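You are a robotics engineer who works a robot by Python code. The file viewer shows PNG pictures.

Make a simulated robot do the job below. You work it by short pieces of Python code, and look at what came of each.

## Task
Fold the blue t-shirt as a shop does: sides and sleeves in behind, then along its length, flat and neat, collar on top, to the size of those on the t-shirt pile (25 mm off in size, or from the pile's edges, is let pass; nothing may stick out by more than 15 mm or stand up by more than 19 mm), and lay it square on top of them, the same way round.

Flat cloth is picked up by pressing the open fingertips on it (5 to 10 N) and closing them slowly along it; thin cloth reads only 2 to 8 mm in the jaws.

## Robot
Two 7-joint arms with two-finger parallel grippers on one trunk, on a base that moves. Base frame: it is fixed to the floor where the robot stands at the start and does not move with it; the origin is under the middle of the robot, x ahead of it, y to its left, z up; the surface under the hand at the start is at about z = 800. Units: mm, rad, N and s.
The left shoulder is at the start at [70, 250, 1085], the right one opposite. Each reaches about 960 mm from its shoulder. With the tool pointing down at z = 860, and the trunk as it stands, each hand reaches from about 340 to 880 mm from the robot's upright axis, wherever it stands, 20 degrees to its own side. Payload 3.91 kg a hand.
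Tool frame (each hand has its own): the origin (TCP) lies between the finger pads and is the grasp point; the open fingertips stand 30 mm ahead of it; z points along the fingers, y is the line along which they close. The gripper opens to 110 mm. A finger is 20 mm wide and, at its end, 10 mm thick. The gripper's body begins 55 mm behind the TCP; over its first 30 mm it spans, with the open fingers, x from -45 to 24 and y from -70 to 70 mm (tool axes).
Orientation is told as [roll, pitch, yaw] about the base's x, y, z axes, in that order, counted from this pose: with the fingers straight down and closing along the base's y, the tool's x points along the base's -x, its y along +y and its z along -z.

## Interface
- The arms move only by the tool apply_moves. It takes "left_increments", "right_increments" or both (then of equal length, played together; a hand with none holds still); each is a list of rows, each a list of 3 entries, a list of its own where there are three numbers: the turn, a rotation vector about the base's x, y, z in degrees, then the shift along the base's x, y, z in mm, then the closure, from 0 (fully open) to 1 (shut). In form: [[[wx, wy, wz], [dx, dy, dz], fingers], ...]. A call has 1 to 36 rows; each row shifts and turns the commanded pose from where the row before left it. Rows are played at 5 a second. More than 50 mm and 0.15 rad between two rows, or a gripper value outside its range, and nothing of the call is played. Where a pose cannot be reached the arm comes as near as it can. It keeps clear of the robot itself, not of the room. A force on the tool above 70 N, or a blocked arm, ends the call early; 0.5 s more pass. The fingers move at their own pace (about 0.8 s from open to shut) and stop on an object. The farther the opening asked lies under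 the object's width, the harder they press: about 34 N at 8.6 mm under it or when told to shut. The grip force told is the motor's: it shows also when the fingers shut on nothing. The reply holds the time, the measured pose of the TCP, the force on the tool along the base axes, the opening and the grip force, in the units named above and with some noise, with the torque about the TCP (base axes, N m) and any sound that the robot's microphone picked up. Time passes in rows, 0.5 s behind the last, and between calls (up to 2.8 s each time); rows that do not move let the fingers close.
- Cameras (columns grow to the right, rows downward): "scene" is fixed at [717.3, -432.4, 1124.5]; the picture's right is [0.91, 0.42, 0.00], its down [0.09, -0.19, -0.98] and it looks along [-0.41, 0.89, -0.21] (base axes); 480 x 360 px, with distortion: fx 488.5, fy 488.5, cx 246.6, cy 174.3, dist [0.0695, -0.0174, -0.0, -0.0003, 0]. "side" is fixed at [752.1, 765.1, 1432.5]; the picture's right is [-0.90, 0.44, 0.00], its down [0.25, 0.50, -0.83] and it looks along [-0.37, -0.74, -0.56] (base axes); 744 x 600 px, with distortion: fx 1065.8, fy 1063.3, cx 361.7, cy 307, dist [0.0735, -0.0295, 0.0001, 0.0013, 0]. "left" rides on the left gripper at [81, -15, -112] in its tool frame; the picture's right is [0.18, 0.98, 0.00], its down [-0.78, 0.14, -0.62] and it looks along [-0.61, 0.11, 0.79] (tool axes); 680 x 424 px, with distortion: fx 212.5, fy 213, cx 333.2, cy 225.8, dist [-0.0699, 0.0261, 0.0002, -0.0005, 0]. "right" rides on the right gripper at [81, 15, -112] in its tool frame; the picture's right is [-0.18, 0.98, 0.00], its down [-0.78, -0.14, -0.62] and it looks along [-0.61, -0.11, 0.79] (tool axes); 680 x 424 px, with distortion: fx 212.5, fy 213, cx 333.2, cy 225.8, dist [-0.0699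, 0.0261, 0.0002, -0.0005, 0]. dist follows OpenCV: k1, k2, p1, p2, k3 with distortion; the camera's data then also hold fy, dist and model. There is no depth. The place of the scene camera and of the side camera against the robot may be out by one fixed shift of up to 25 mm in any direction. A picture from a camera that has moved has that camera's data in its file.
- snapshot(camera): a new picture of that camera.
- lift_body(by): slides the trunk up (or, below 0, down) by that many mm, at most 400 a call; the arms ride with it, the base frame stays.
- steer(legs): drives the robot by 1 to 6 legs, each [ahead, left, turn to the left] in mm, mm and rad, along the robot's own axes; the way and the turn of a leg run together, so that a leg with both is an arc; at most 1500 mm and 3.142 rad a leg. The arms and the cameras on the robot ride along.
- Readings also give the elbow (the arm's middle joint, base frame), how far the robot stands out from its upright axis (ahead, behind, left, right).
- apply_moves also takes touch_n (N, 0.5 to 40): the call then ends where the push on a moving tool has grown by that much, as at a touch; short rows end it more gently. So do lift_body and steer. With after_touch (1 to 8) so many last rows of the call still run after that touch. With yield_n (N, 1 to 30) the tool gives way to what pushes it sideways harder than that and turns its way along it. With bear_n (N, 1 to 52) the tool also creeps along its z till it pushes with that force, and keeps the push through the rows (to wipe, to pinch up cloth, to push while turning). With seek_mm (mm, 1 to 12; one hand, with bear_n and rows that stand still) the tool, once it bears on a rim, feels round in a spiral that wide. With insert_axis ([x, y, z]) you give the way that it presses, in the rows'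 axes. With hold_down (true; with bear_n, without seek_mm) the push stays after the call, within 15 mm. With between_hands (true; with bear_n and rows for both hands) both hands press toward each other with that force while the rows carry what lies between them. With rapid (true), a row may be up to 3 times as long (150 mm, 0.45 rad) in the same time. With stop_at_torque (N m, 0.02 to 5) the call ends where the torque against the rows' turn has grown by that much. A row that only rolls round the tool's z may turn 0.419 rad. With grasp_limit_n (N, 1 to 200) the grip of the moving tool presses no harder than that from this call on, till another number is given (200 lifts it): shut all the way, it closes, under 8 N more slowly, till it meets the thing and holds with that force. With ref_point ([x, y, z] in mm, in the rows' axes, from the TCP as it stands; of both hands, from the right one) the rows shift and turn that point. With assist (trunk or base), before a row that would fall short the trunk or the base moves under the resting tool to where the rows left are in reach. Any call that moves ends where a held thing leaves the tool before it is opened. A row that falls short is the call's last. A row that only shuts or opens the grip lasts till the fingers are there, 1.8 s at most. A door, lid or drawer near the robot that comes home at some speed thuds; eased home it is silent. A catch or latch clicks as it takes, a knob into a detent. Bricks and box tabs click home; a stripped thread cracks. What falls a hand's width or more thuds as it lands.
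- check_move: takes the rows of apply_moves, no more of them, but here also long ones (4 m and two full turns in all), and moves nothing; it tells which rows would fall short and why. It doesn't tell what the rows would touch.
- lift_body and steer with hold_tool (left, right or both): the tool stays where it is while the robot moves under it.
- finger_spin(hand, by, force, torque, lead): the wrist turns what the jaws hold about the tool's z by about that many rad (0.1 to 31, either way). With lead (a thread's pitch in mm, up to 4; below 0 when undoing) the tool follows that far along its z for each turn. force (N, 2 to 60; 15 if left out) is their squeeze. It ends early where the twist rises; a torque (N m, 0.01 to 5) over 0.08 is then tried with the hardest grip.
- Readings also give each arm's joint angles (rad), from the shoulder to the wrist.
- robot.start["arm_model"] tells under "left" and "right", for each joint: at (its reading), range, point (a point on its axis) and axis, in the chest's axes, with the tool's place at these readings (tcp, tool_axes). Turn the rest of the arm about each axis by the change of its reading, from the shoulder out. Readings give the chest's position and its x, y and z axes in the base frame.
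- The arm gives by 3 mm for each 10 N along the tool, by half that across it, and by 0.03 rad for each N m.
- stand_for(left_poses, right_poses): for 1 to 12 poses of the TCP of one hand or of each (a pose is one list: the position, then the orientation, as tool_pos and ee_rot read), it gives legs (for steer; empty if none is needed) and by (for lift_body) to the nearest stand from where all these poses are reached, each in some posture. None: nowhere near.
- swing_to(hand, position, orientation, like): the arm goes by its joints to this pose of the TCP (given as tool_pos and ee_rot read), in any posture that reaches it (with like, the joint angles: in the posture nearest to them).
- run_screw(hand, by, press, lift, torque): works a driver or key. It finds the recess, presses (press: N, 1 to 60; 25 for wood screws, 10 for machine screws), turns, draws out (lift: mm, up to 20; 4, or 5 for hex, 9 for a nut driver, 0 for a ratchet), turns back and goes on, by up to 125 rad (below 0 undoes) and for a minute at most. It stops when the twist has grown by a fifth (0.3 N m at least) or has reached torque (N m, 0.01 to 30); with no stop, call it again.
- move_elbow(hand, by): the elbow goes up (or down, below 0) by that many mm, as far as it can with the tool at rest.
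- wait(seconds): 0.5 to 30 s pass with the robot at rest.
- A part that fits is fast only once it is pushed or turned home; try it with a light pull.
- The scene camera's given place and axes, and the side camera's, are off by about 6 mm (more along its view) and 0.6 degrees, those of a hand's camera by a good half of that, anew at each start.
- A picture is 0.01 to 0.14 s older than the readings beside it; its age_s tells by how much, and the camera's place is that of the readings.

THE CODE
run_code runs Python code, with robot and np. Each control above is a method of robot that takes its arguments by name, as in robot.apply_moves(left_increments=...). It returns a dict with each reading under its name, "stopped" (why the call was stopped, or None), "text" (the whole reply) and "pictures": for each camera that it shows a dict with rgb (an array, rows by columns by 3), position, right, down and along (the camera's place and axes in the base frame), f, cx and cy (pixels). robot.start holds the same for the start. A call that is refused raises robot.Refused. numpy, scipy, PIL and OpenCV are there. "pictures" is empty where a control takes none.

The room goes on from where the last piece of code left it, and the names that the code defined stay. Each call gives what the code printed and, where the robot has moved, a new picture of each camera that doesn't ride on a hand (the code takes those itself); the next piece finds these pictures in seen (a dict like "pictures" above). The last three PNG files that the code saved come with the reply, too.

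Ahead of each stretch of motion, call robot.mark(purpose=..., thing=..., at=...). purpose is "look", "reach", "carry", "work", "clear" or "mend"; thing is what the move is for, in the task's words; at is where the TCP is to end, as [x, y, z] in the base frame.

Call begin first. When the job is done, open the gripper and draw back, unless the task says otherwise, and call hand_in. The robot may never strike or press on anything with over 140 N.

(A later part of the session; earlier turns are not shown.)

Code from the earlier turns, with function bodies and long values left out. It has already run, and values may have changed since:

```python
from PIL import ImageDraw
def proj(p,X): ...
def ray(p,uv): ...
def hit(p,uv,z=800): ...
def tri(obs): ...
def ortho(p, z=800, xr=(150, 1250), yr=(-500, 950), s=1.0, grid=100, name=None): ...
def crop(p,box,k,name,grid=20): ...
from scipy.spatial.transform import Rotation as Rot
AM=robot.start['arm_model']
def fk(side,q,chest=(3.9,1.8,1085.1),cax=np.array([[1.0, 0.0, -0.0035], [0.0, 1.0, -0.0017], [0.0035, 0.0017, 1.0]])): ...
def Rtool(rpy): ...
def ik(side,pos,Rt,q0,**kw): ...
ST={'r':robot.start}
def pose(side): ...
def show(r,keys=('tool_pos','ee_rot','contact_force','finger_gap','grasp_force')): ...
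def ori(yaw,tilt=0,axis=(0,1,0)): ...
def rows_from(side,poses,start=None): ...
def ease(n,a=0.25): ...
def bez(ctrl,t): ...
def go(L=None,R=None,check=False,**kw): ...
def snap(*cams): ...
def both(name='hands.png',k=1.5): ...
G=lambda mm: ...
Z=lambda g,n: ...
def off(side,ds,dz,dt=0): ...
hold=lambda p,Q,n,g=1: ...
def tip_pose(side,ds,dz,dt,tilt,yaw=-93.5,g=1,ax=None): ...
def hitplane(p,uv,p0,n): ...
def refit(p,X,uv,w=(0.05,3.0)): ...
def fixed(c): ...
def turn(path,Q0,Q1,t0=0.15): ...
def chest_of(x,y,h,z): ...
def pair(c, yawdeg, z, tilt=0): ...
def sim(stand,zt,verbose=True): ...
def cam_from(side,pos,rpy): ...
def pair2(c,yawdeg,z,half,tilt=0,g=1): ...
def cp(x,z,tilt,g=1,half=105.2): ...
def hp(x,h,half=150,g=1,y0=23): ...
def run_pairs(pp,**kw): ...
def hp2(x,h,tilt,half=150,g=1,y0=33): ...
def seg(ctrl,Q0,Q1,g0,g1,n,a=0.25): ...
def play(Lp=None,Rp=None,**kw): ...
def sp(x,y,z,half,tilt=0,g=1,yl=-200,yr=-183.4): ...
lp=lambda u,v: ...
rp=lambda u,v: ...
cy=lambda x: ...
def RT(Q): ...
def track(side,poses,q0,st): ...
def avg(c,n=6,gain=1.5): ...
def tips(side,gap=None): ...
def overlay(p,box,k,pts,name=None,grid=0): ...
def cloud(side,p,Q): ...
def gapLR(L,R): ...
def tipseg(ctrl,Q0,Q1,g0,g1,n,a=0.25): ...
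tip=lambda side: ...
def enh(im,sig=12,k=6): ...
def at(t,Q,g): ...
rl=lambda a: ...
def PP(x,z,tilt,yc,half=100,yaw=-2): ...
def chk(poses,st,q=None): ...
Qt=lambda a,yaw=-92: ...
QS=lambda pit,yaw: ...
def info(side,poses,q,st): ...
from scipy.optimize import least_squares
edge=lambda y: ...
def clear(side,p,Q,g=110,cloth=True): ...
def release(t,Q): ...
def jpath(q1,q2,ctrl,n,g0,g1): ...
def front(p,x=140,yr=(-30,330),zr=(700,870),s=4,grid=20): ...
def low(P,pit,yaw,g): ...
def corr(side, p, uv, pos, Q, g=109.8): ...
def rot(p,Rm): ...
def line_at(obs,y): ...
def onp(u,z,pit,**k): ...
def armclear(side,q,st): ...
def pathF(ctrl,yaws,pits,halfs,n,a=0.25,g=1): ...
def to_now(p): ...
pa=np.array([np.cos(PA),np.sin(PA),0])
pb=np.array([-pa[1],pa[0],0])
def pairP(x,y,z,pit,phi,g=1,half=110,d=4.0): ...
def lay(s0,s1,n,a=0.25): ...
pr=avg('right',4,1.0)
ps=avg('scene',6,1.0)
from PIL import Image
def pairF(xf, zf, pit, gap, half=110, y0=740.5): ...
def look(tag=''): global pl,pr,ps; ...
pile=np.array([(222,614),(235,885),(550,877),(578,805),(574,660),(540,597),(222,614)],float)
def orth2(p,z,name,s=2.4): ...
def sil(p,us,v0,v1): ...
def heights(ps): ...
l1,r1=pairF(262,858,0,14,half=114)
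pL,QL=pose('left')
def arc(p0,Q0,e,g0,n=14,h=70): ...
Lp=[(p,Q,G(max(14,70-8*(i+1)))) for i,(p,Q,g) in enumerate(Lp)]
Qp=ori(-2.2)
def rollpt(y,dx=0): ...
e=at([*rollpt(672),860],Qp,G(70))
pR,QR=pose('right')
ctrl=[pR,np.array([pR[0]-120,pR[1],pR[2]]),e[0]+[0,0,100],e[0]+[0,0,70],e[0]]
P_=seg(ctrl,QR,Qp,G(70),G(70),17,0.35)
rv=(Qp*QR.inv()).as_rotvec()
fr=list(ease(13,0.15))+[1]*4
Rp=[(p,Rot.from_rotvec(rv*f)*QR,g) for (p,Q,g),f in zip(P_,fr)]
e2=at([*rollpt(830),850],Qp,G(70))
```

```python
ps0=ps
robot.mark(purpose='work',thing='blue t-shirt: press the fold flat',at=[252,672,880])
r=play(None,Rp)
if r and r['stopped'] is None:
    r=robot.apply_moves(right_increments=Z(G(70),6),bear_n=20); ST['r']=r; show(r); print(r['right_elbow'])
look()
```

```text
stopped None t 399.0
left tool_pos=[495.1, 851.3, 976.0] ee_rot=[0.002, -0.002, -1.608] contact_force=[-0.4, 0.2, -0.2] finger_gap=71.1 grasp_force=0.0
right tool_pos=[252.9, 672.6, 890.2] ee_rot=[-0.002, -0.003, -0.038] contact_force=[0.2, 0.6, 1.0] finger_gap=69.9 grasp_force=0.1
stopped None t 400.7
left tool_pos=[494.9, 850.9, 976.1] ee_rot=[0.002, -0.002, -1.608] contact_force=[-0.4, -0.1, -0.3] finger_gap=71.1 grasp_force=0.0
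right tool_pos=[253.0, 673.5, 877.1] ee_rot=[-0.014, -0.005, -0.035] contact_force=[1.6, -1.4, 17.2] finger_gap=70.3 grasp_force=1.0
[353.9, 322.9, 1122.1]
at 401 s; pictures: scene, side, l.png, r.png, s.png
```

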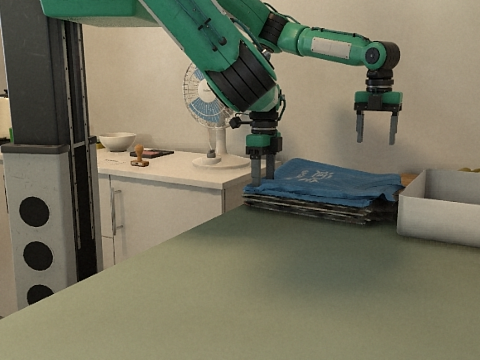

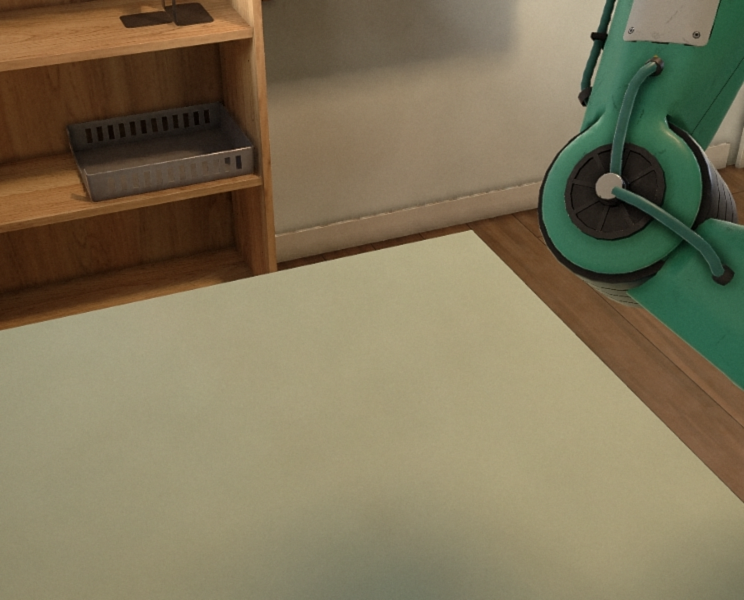

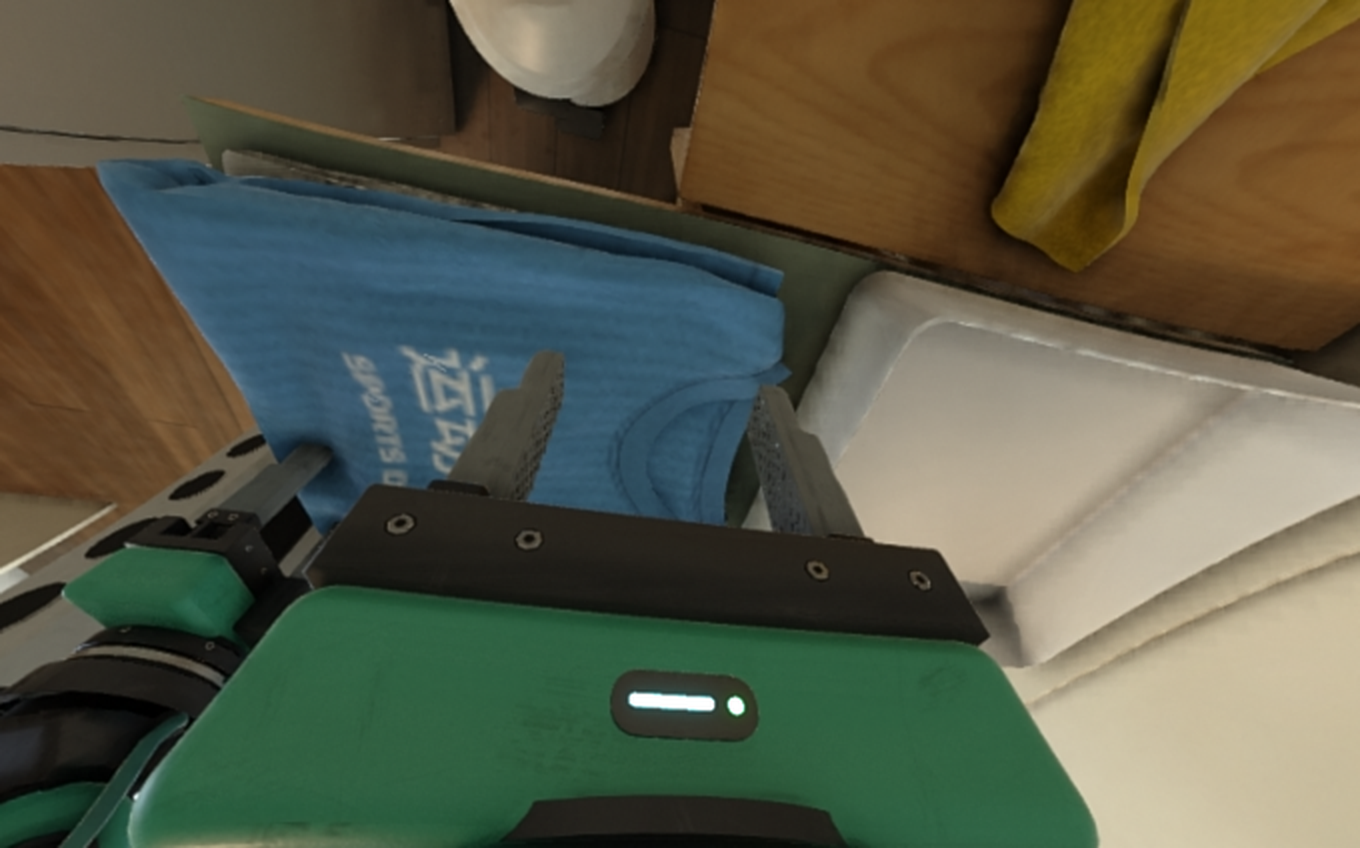

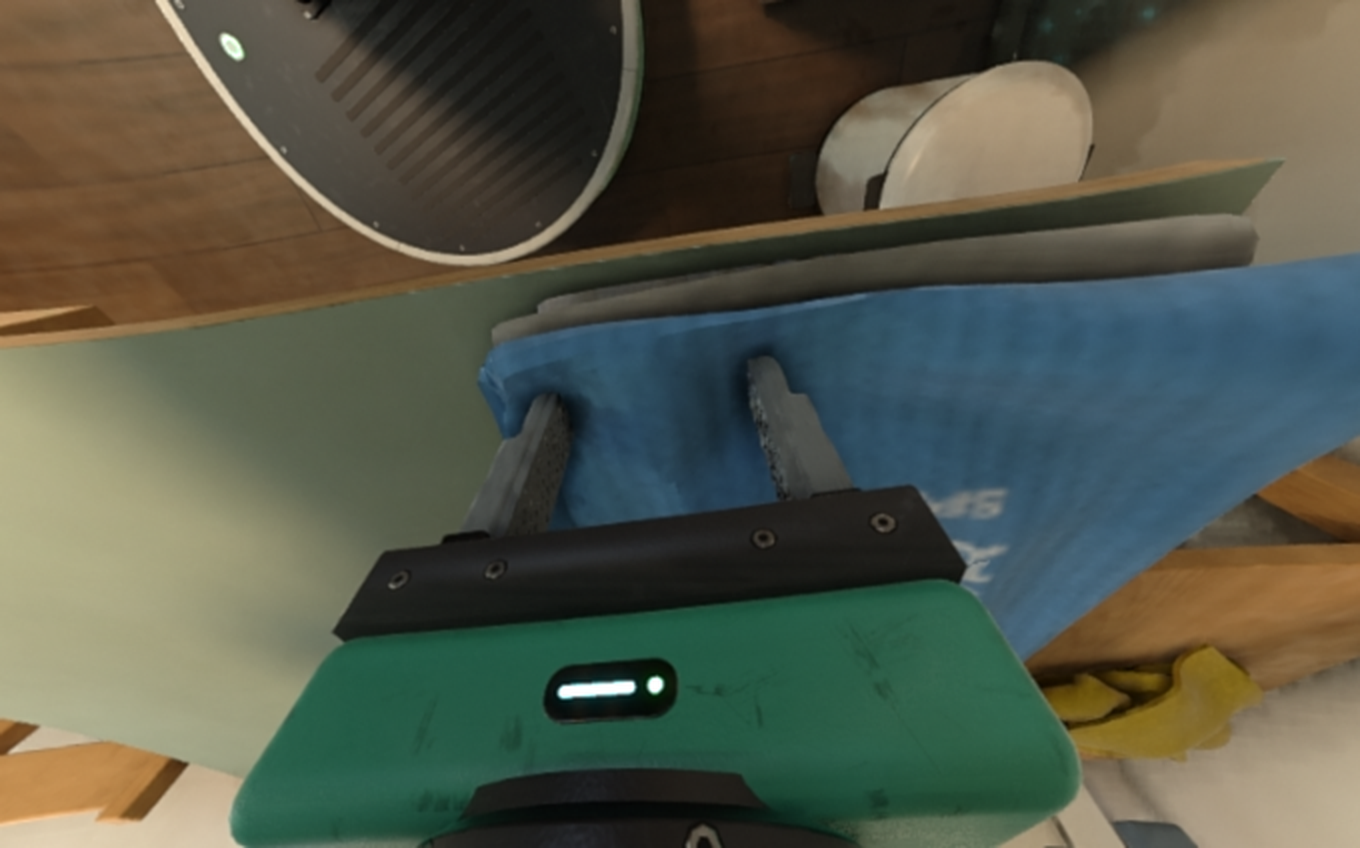

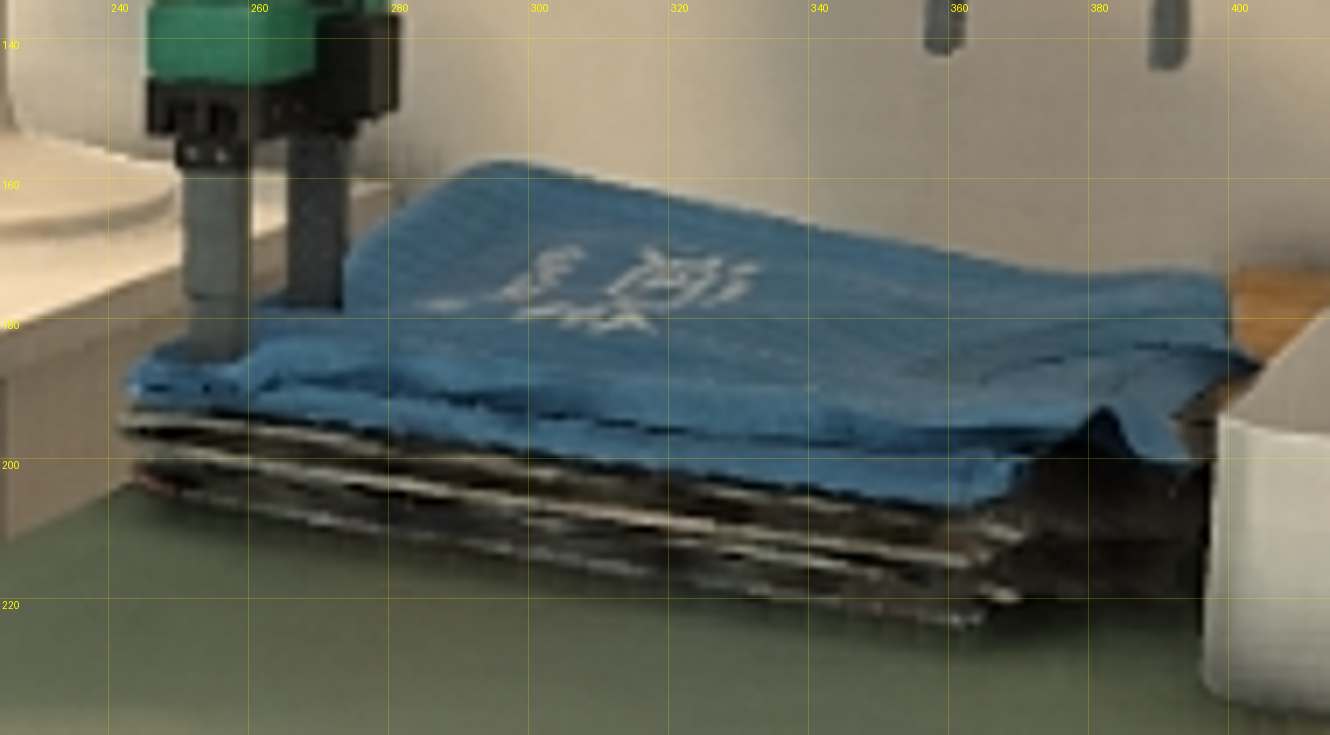

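```python
pR,QR=pose('right')
robot.mark(purpose='clear',thing='blue t-shirt',at=[253,673,940])
Rp=seg([pR,np.array([253,673,940.])],QR,Qp,G(70),G(70),7,0.4)
r=play(None,Rp)
look(); heights(ps)
```

```text
stopped None t 402.4
left tool_pos=[495.2, 851.4, 976.0] ee_rot=[0.002, -0.002, -1.608] contact_force=[-0.3, -0.1, -0.1] finger_gap=71.1 grasp_force=0.1
right tool_pos=[252.8, 672.2, 933.6] ee_rot=[0.01, 0.005, -0.042] contact_force=[0.5, 0.6, 0.2] finger_gap=69.9 grasp_force=0.0
fold ridge
250 179.1 [249. 601. 876.]
254 176.8 [250. 623. 877.]
258 174.9 [251. 645. 878.]
262 174.4 [252. 669. 874.]
266 173.9 [253. 693. 871.]
270 171.3 [254. 718. 873.]
274 169.2 [255. 744. 874.]
278 166.6 [256. 771. 877.]
282 163.7 [257. 798. 880.]
286 161.5 [258. 827. 881.]
290 159.4 [259. 857. 882.]
294 158.1 [260. 888. 881.]
298 157.9 [262. 921. 876.]
left edge
296 157.9 [272. 873. 885.]
304 159.1 [296. 872. 883.]
312 161.0 [320. 871. 880.]
320 162.5 [344. 870. 877.]
328 164.1 [367. 869. 875.]
336 165.9 [390. 868. 871.]
344 167.6 [412. 868. 868.]
352 169.1 [435. 867. 866.]
360 170.6 [456. 866. 864.]
368 172.2 [478. 865. 862.]
376 173.6 [499. 864. 860.]
384 173.7 [520. 863. 861.]
392 173.3 [540. 863. 864.]
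400 183.7 [562. 862. 839.]
at 402 s; pictures: scene, side, l.png, r.png, s.png
```

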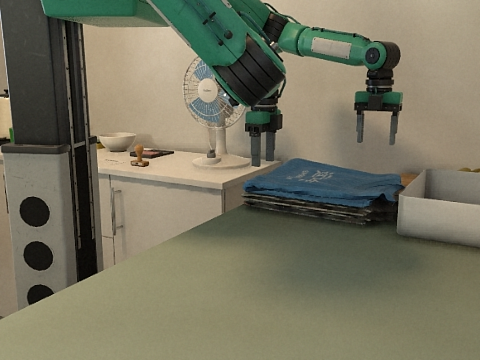

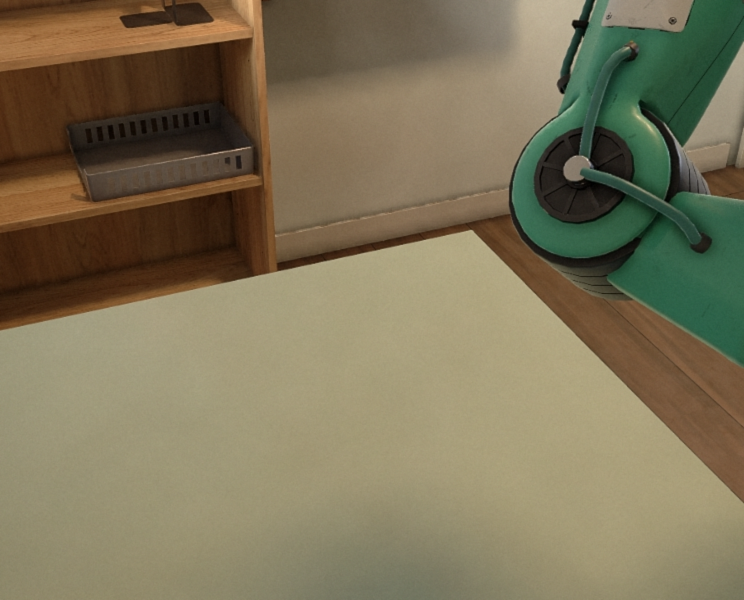

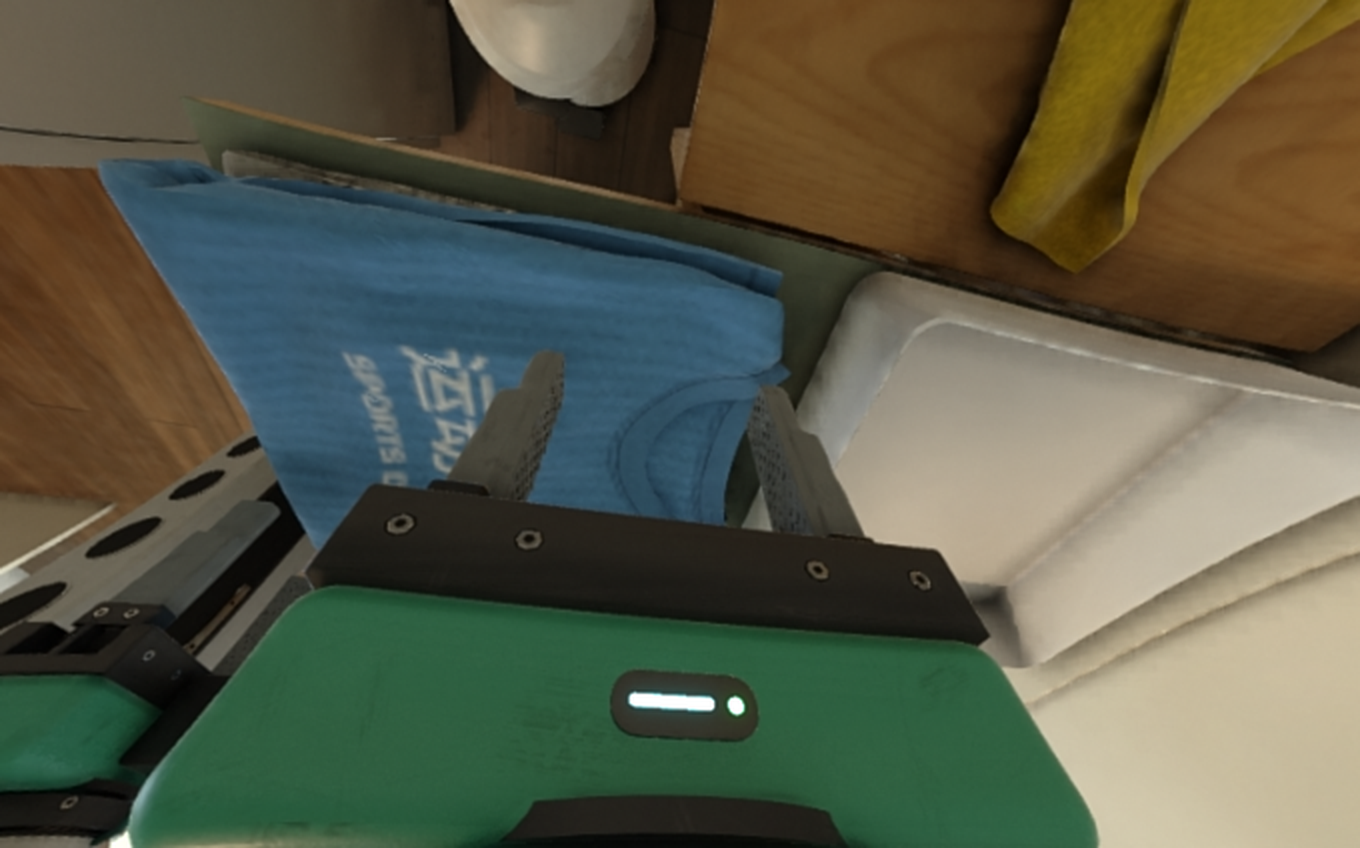

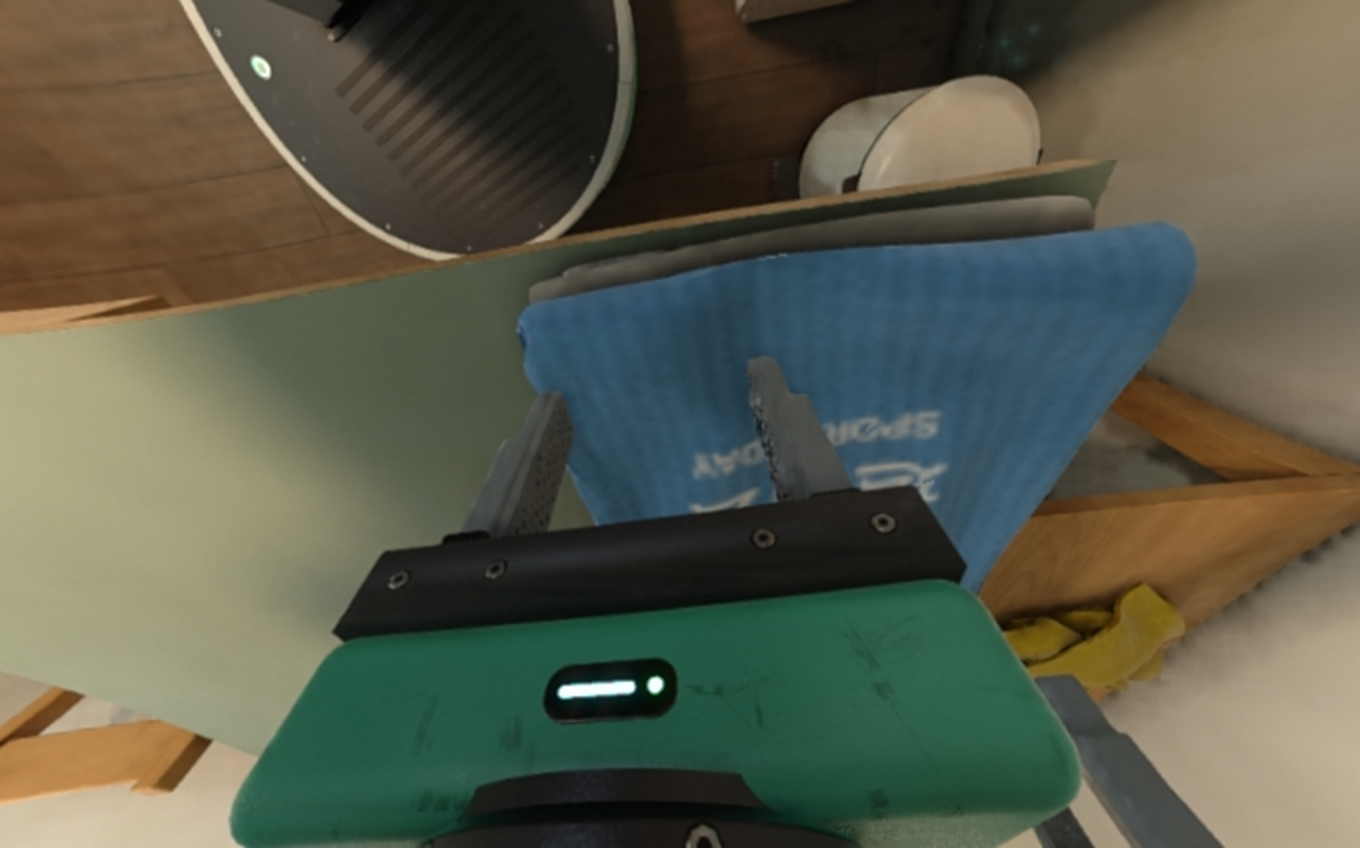

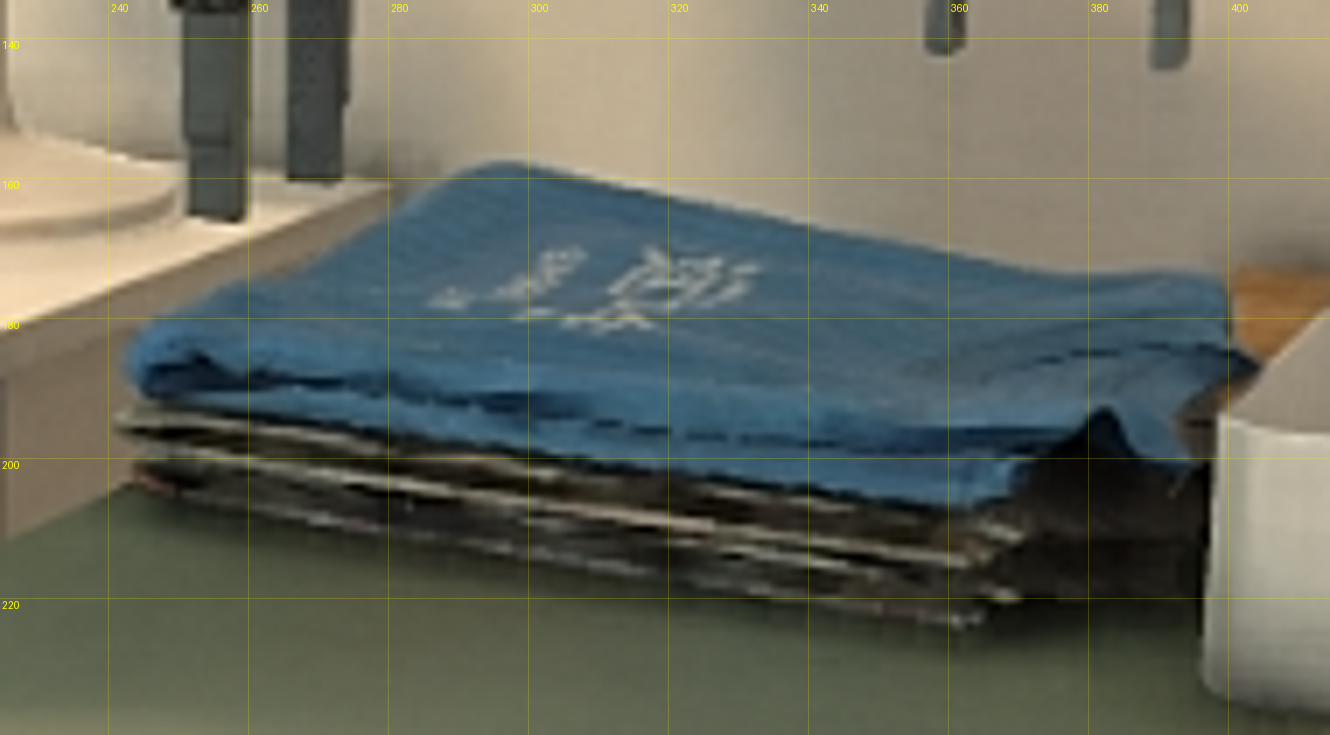

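```python
for pit in (0,-15,-25,-35):
    for yaw in (-2.2,):
        Q=ori(yaw,-pit,pb)
        t=robot.check_move(right_increments=rows_from('right',[at([*rollpt(832),905],Q,G(70)),at([*rollpt(832),845],Q,G(70))]))['text']; print('R',pit,yaw,t[:200])
for pit,roll in ((-20,20),(-25,30),(0,30),(0,40)):
    Q=Rot.from_rotvec(np.radians(roll)*pa)*ori(-2.2,-pit,pb)
    t=robot.check_move(right_increments=rows_from('right',[at([*rollpt(866),905],Q,G(0)),at([*rollpt(866),845],Q,G(0))]))['text']; print('R roll',pit,roll,np.round(Q.apply([0,0,-1]),2),t[:200])
for pit in (0,-15,-25,-35):
    Q=ori(-2.2,-pit,pb)
    t=robot.check_move(left_increments=rows_from('left',[at([*rollpt(832),905],Q,G(70)),at([*rollpt(832),845],Q,G(70))]))['text']; print('L',pit,t[:200])
print(ST['r']['right_joint angles'],ST['r']['right_elbow'],AM['left']['range'],AM['right']['range'])
```

```text
R 0 -2.2 right hand would fall short: row 1, 2 (row 1: the arm would meet the robot's body; short by 107.0 mm and 0.0 rad; no clear posture reaches the last pose from here; it does with the base 0.0 mm ahead a
R -15 -2.2 right hand would fall short: row 1, 2 (row 1: the arm would meet the robot's body; short by 99.0 mm and 0.157 rad; no clear posture reaches the last pose from here; it does with the base 0.0 mm ahead 
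R -25 -2.2 right hand would fall short: row 1, 2 (row 1: the arm would meet the robot's body; short by 80.0 mm and 0.209 rad; no clear posture reaches the last pose from here; it does with the base 71.0 mm ahead
R -35 -2.2 right hand would fall short: row 1, 2 (row 1: the arm would meet the robot's body; short by 75.0 mm and 0.279 rad; no clear posture reaches the last pose from here; it does with the base 71.0 mm ahead
R roll -20 20 [-0.33  0.33 -0.88] right hand would fall short: row 1, 2 (row 1: the arm would meet the robot's body; short by 69.0 mm and 0.175 rad; the last pose is in reach with the trunk moved by -400.0 mm; with assist the robot lo
R roll -25 30 [-0.4   0.47 -0.78] right hand would fall short: row 1, 2 (row 1: the arm would meet the robot's body; short by 24.0 mm and 0.087 rad; the last pose is in reach with the trunk moved by -150.0 mm; with assist the robot lo
R roll 0 30 [ 0.02  0.5  -0.87] right hand would fall short: row 1, 2 (row 1: the arm would meet the robot's body; short by 45.0 mm and 0.122 rad; the last pose is in reach with the trunk moved by -200.0 mm; with assist the robot lo
R roll 0 40 [ 0.02  0.64 -0.77] right hand would fall short: row 1, 2 (row 1: the arm would meet the robot's body; short by 10.0 mm and 0.035 rad; the last pose is in reach with the trunk moved by -100.0 mm; with assist the robot lo
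L 0 every row is in reach
L -15 every row is in reach
L -25 every row is in reach
L -35 every row is in reach
[0.735, -0.136, -1.613, 1.499, 0.737, -1.58, 1.981] [370.9, 316.9, 1132.0] [[-1.15192, 2.96706], [-0.40143, 2.56563], [-2.56563, 2.56563], [0.03491, 2.51327], [-2.86234, 2.86234], [-2.00713, 2.00713], [-3.00197, 3.00197]] [[-1.15192, 2.96706], [-0.40143, 2.56563], [-2.56563, 2.56563], [0.03491, 2.51327], [-2.86234, 2.86234], [-2.00713, 2.00713], [-3.00197, 3.00197]]
at 402 s; pictures: scene, side
```

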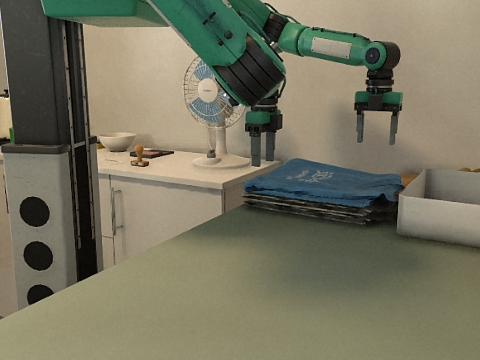

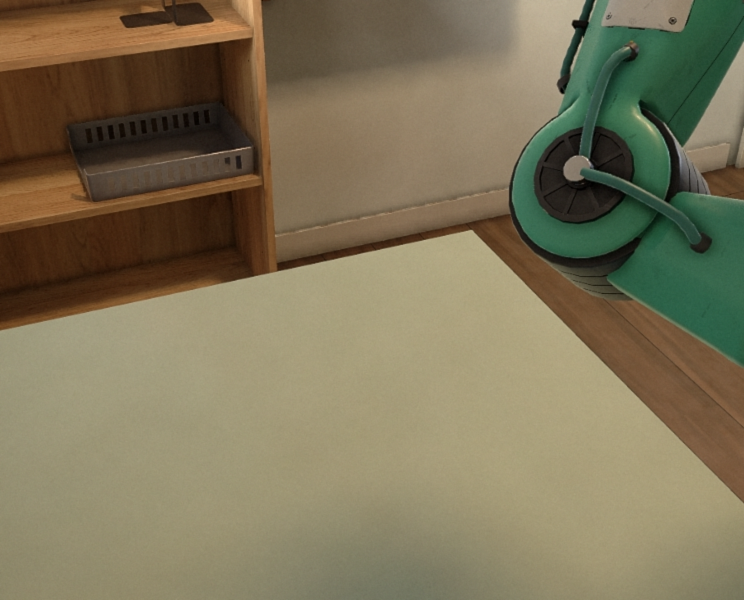

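```python
st=(3.0,390.2,np.degrees(0.292),1424.4)
def elbows(side,q0,path):
    w,m,qs=track(side,[(p,Q) for p,Q,g in path],np.array(q0),st)
    return w,m,qs,[fk(side,q,**chest_of(*st))[2] for q in qs]
# check of the model on the right arm's last move
p0=np.array([495,630.4,976.1]); Q0=ori(87.8); e=at([*rollpt(672),903],Qp,0)
w,m,qs,pts=elbows('right',[1.138,0.068,-1.669,1.335,1.159,-1.358,0.089],seg([p0,e[0]],Q0,Qp,0,0,15))
print(np.round(qs[-1],2),np.round(pts[-1][3]))
qL=np.array(ST['r']['left_joint angles']); pL,QL=pose('left')
print(np.round(fk('left',qL,**chest_of(*st))[2]))
hub=np.array([-85,999,1068.])
def dfan(pts):
    d=1e9
    for a,b in((pts[1],pts[3]),(pts[3],pts[5])):
        for t in np.linspace(0,1,20): d=min(d,np.linalg.norm(a+(b-a)*t-hub))
    return d-135-65
for yaw in(-2.2,-92.2,-182.1):
  for pit in (0,-15,-25):
    Q=ori(yaw,-pit,pb); e=at([*rollpt(832),847],Q,0)
    w,m,qs,pts=elbows('left',qL,seg([pL,e[0]+[0,0,120],e[0]],QL,Q,0,0,15))
    print(yaw,pit,w,m,np.round(qs[-1],2),np.round(pts[-1][3]),np.round(pts[-1][5]),'clear',round(min(dfan(p) for p in pts)))
```

```text
[ 0.72 -0.15 -1.6   1.48  0.73 -1.59  1.96] [ 368.  320. 1129.]
[[  21.  576. 1425.]
 [  -1.  648. 1425.]
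 [  40.  747. 1372.]
 [ 152.  970. 1243.]
 [ 266.  943. 1214.]
 [ 495.  849. 1172.]
 [ 495.  849. 1117.]]
-2.2 0 0.0 0.52 [ 0.33  1.07 -1.11  1.91  0.82 -1.14  0.53] [ -27.  999. 1234.] [ 259.  832. 1067.] clear -27
-2.2 -15 0.0 0.5 [ 0.45  0.97 -1.14  1.78  0.99 -1.42  0.45] [  16.  986. 1211.] [ 315.  830. 1060.] clear -24
-2.2 -25 0.0 0.38 [ 0.51  0.88 -1.17  1.67  1.07 -1.58  0.42] [  45.  973. 1197.] [ 351.  828. 1046.] clear -15
-92.2 0 0.0 0.52 [ 0.51  1.1  -1.34  1.91  0.85 -1.07 -0.97] [  -5. 1011. 1256.] [ 259.  832. 1067.] clear 0
-92.2 -15 0.0 0.57 [ 0.61  0.99 -1.36  1.78  1.05 -1.33 -1.06] [  37.  999. 1236.] [ 315.  830. 1060.] clear 8
-92.2 -25 0.0 0.49 [ 0.65  0.91 -1.37  1.66  1.15 -1.49 -1.11] [  66.  987. 1222.] [ 351.  829. 1046.] clear 16
-182.1 0 0.0 0.52 [ 0.67  1.11 -1.54  1.91  0.87 -1.01 -2.47] [  15. 1019. 1275.] [ 259.  832. 1067.] clear 22
-182.1 -15 0.0 0.4 [ 0.72  1.   -1.51  1.78  1.09 -1.27 -2.6 ] [  53. 1005. 1253.] [ 316.  830. 1060.] clear 31
-182.1 -25 0.0 0.34 [ 0.74  0.92 -1.5   1.66  1.2  -1.44 -2.66] [  80.  992. 1238.] [ 352.  829. 1046.] clear 37
at 402 s; pictures: none, as the robot has not moved
```

```python
def q_elbow(side,q0,p,Q,z):
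    rg=np.array(AM[side]['range']); Rt=RT(Q)
    def f(q):
        pp,Rm,pts=fk(side,q,**chest_of(*st))
        return np.r_[pp-p,300*Rot.from_matrix(Rm@Rt.T).as_rotvec(),pts[3][2]-z,0.1*(q-q0)]
    return least_squares(f,q0,bounds=(rg[:,0],rg[:,1])).x
for up in(100,150,200):
    q1=q_elbow('left',qL,pL,QL,1243+up)
    print(up,np.round(q1,2),np.round(fk('left',q1,**chest_of(*st))[2][3]))
    for yaw in(-2.2,-182.1):
        Q=ori(yaw); e=at([*rollpt(832),847],Q,0)
        w,m,qs,pts=elbows('left',q1,seg([pL,e[0]+[0,0,120],e[0]],QL,Q,0,0,15))
        print('  ',yaw,w,m,np.round(qs[-1],2),np.round(pts[-1][3]),'clear',round(min(dfan(p) for p in pts)))
def o3(p,z):
    im=ortho(p,z,(190,380),(560,920),4,20); d=ImageDraw.Draw(im,'RGBA'); d.line([((920-y)*4,(380-x)*4) for x,y in pile],fill=(255,0,0,200)); return im
a=o3(pr,860); b=o3(pr,830); im=Image.new('RGB',(a.width,a.height*2)); im.paste(a,(0,0)); im.paste(b,(0,a.height)); im.save('o.png'); print(pr['position'])
```

```text
100 [ 1.31  0.77 -1.87  1.48  1.41 -1.08 -1.12] [ 198.  986. 1343.]
   -2.2 0.0 0.52 [ 0.93  1.1  -1.87  1.91  0.89 -0.91  0.76] [  49. 1026. 1303.] clear 58
   -182.1 0.0 0.34 [ 1.2   1.03 -2.22  1.91  0.91 -0.79 -2.25] [  95. 1027. 1337.] clear 97
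150 [ 1.5   0.7  -2.18  1.48  1.58 -0.91 -1.11] [ 229.  974. 1393.]
   -2.2 0.0 0.31 [ 1.18  1.04 -2.19  1.91  0.91 -0.8   0.88] [  90. 1027. 1333.] clear 93
   -182.1 0.0 0.01 [ 1.43  0.89 -2.55  1.91  0.89 -0.63 -2.05] [ 155. 1013. 1373.] clear 138
200 [ 1.66  0.57 -2.5   1.48  1.81 -0.71 -1.14] [ 267.  945. 1443.]
   -2.2 0.0 0.0 [ 1.34  0.96 -2.42  1.91  0.9  -0.7   0.99] [ 127. 1021. 1357.] clear 121
   -182.1 0.0 0.0 [ 1.43  0.89 -2.57  1.91  0.89 -0.62 -2.04] [ 158. 1012. 1375.] clear 139
[ 173.1  689.1 1046.7]
at 402 s; pictures: o.png
```

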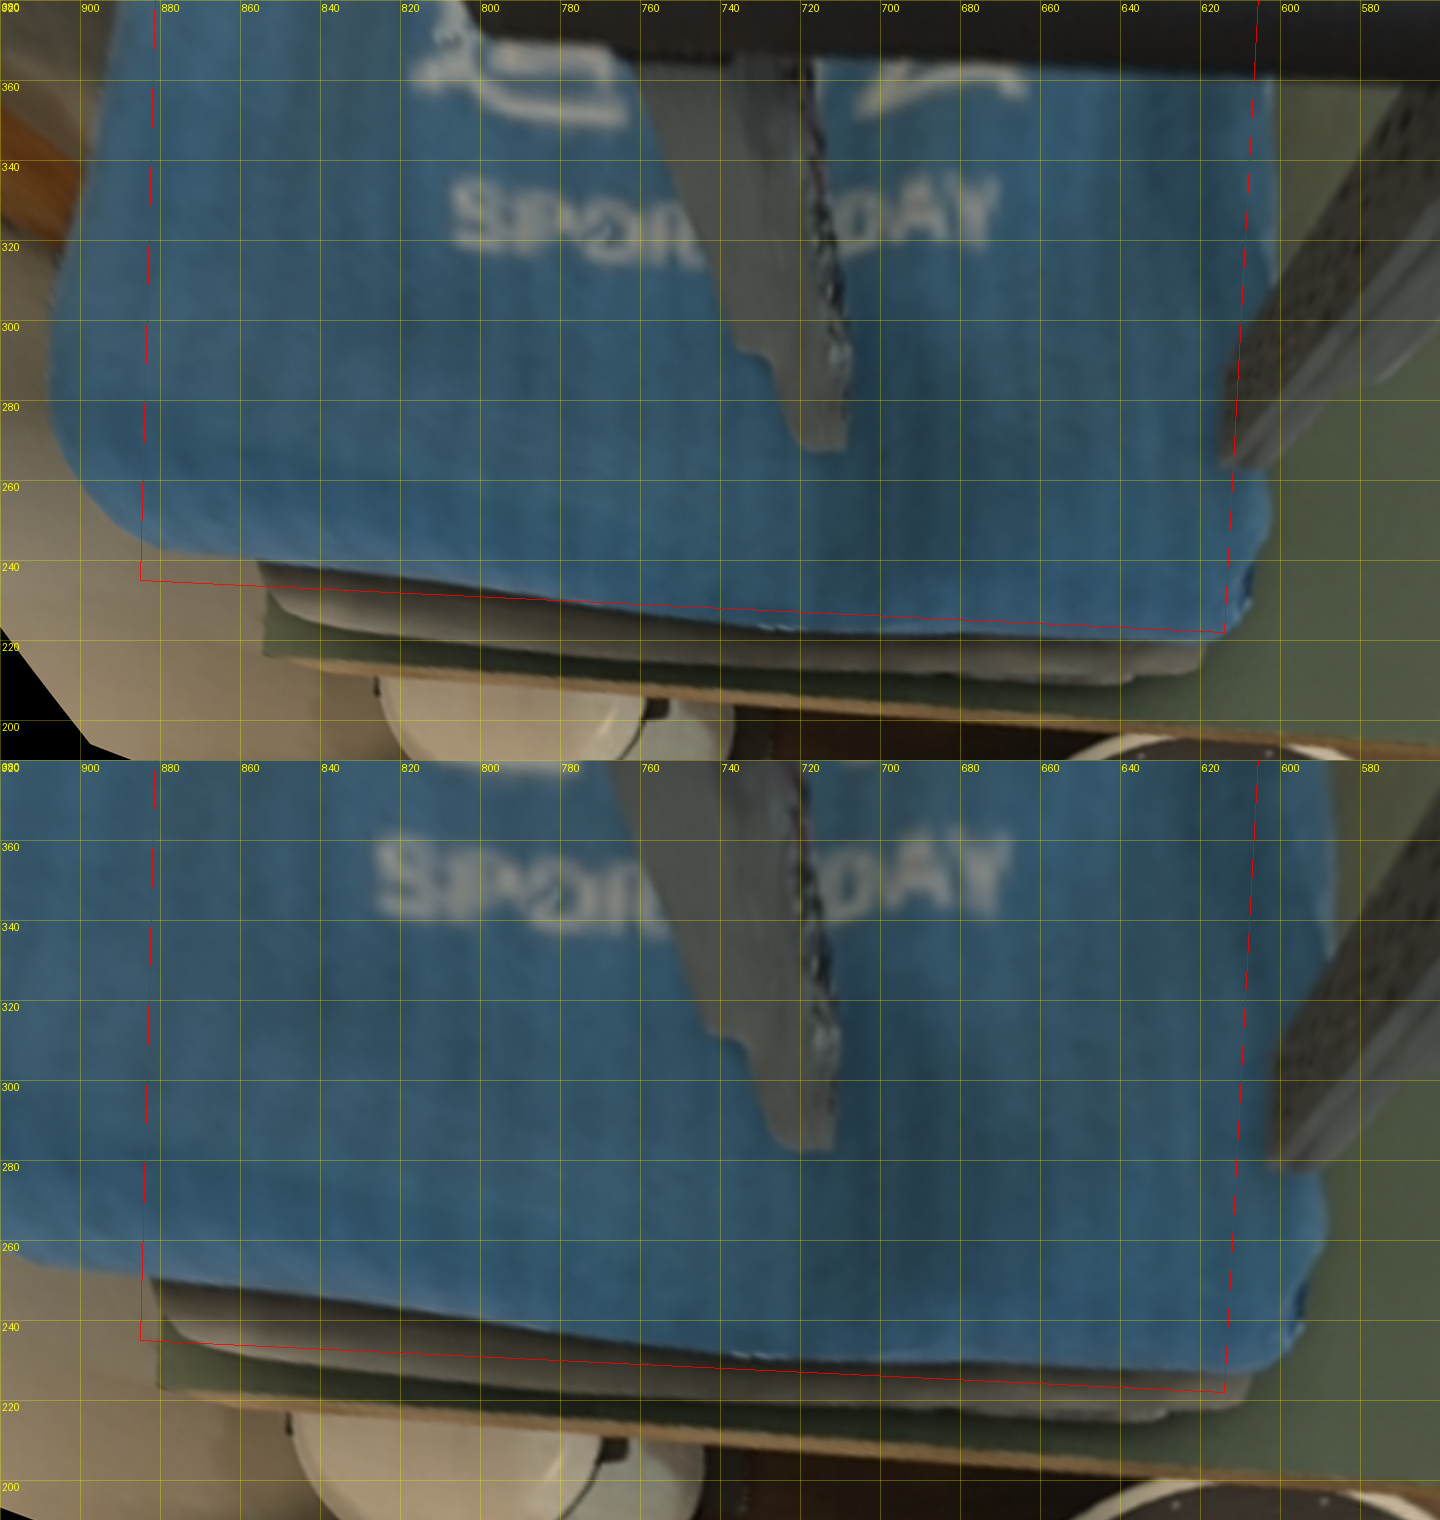

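```python
def hop(side,xy,Q,g,zt=860,n=8,h=45):
    p0,Q0=pose(side); e=at([*xy,zt],Q,g)
    return seg([p0,np.array([e[0][0],e[0][1],max(p0[2],e[0][2]+h)]),e[0]+[0,0,h],e[0]],Q0,Q,g,g,n,0.35)
Rp=hop('right',(238,706),Qp,G(70),zt=855)
for p,Q,g in Rp: print(np.round(p))
robot.mark(purpose='work',thing='blue t-shirt: press the fold flat',at=[238,706,877])
r=play(None,Rp)
if r and r['stopped'] is None:
    r=robot.apply_moves(right_increments=Z(G(70),6),bear_n=20); ST['r']=r; show(r)
    look()
```

```text
[252. 675. 934.]
[249. 682. 933.]
[243. 694. 932.]
[239. 703. 923.]
[238. 706. 908.]
[238. 706. 895.]
[238. 706. 888.]
[238. 706. 885.]
stopped None t 404.3
left tool_pos=[495.1, 851.2, 976.1] ee_rot=[0.002, -0.002, -1.608] contact_force=[-0.3, -0.3, -0.3] finger_gap=71.1 grasp_force=0.0
right tool_pos=[238.0, 706.0, 884.8] ee_rot=[0.005, 0.0, -0.042] contact_force=[0.4, 0.9, 1.7] finger_gap=69.9 grasp_force=0.0
stopped None t 406.2
left tool_pos=[494.7, 850.8, 975.8] ee_rot=[0.002, -0.002, -1.608] contact_force=[-0.3, -0.1, -0.4] finger_gap=71.1 grasp_force=0.1
right tool_pos=[236.9, 707.1, 877.3] ee_rot=[-0.011, -0.005, -0.04] contact_force=[0.6, -1.5, 19.0] finger_gap=70.3 grasp_force=1.3
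at 413 s; pictures: scene, side, l.png, r.png, s.png
```

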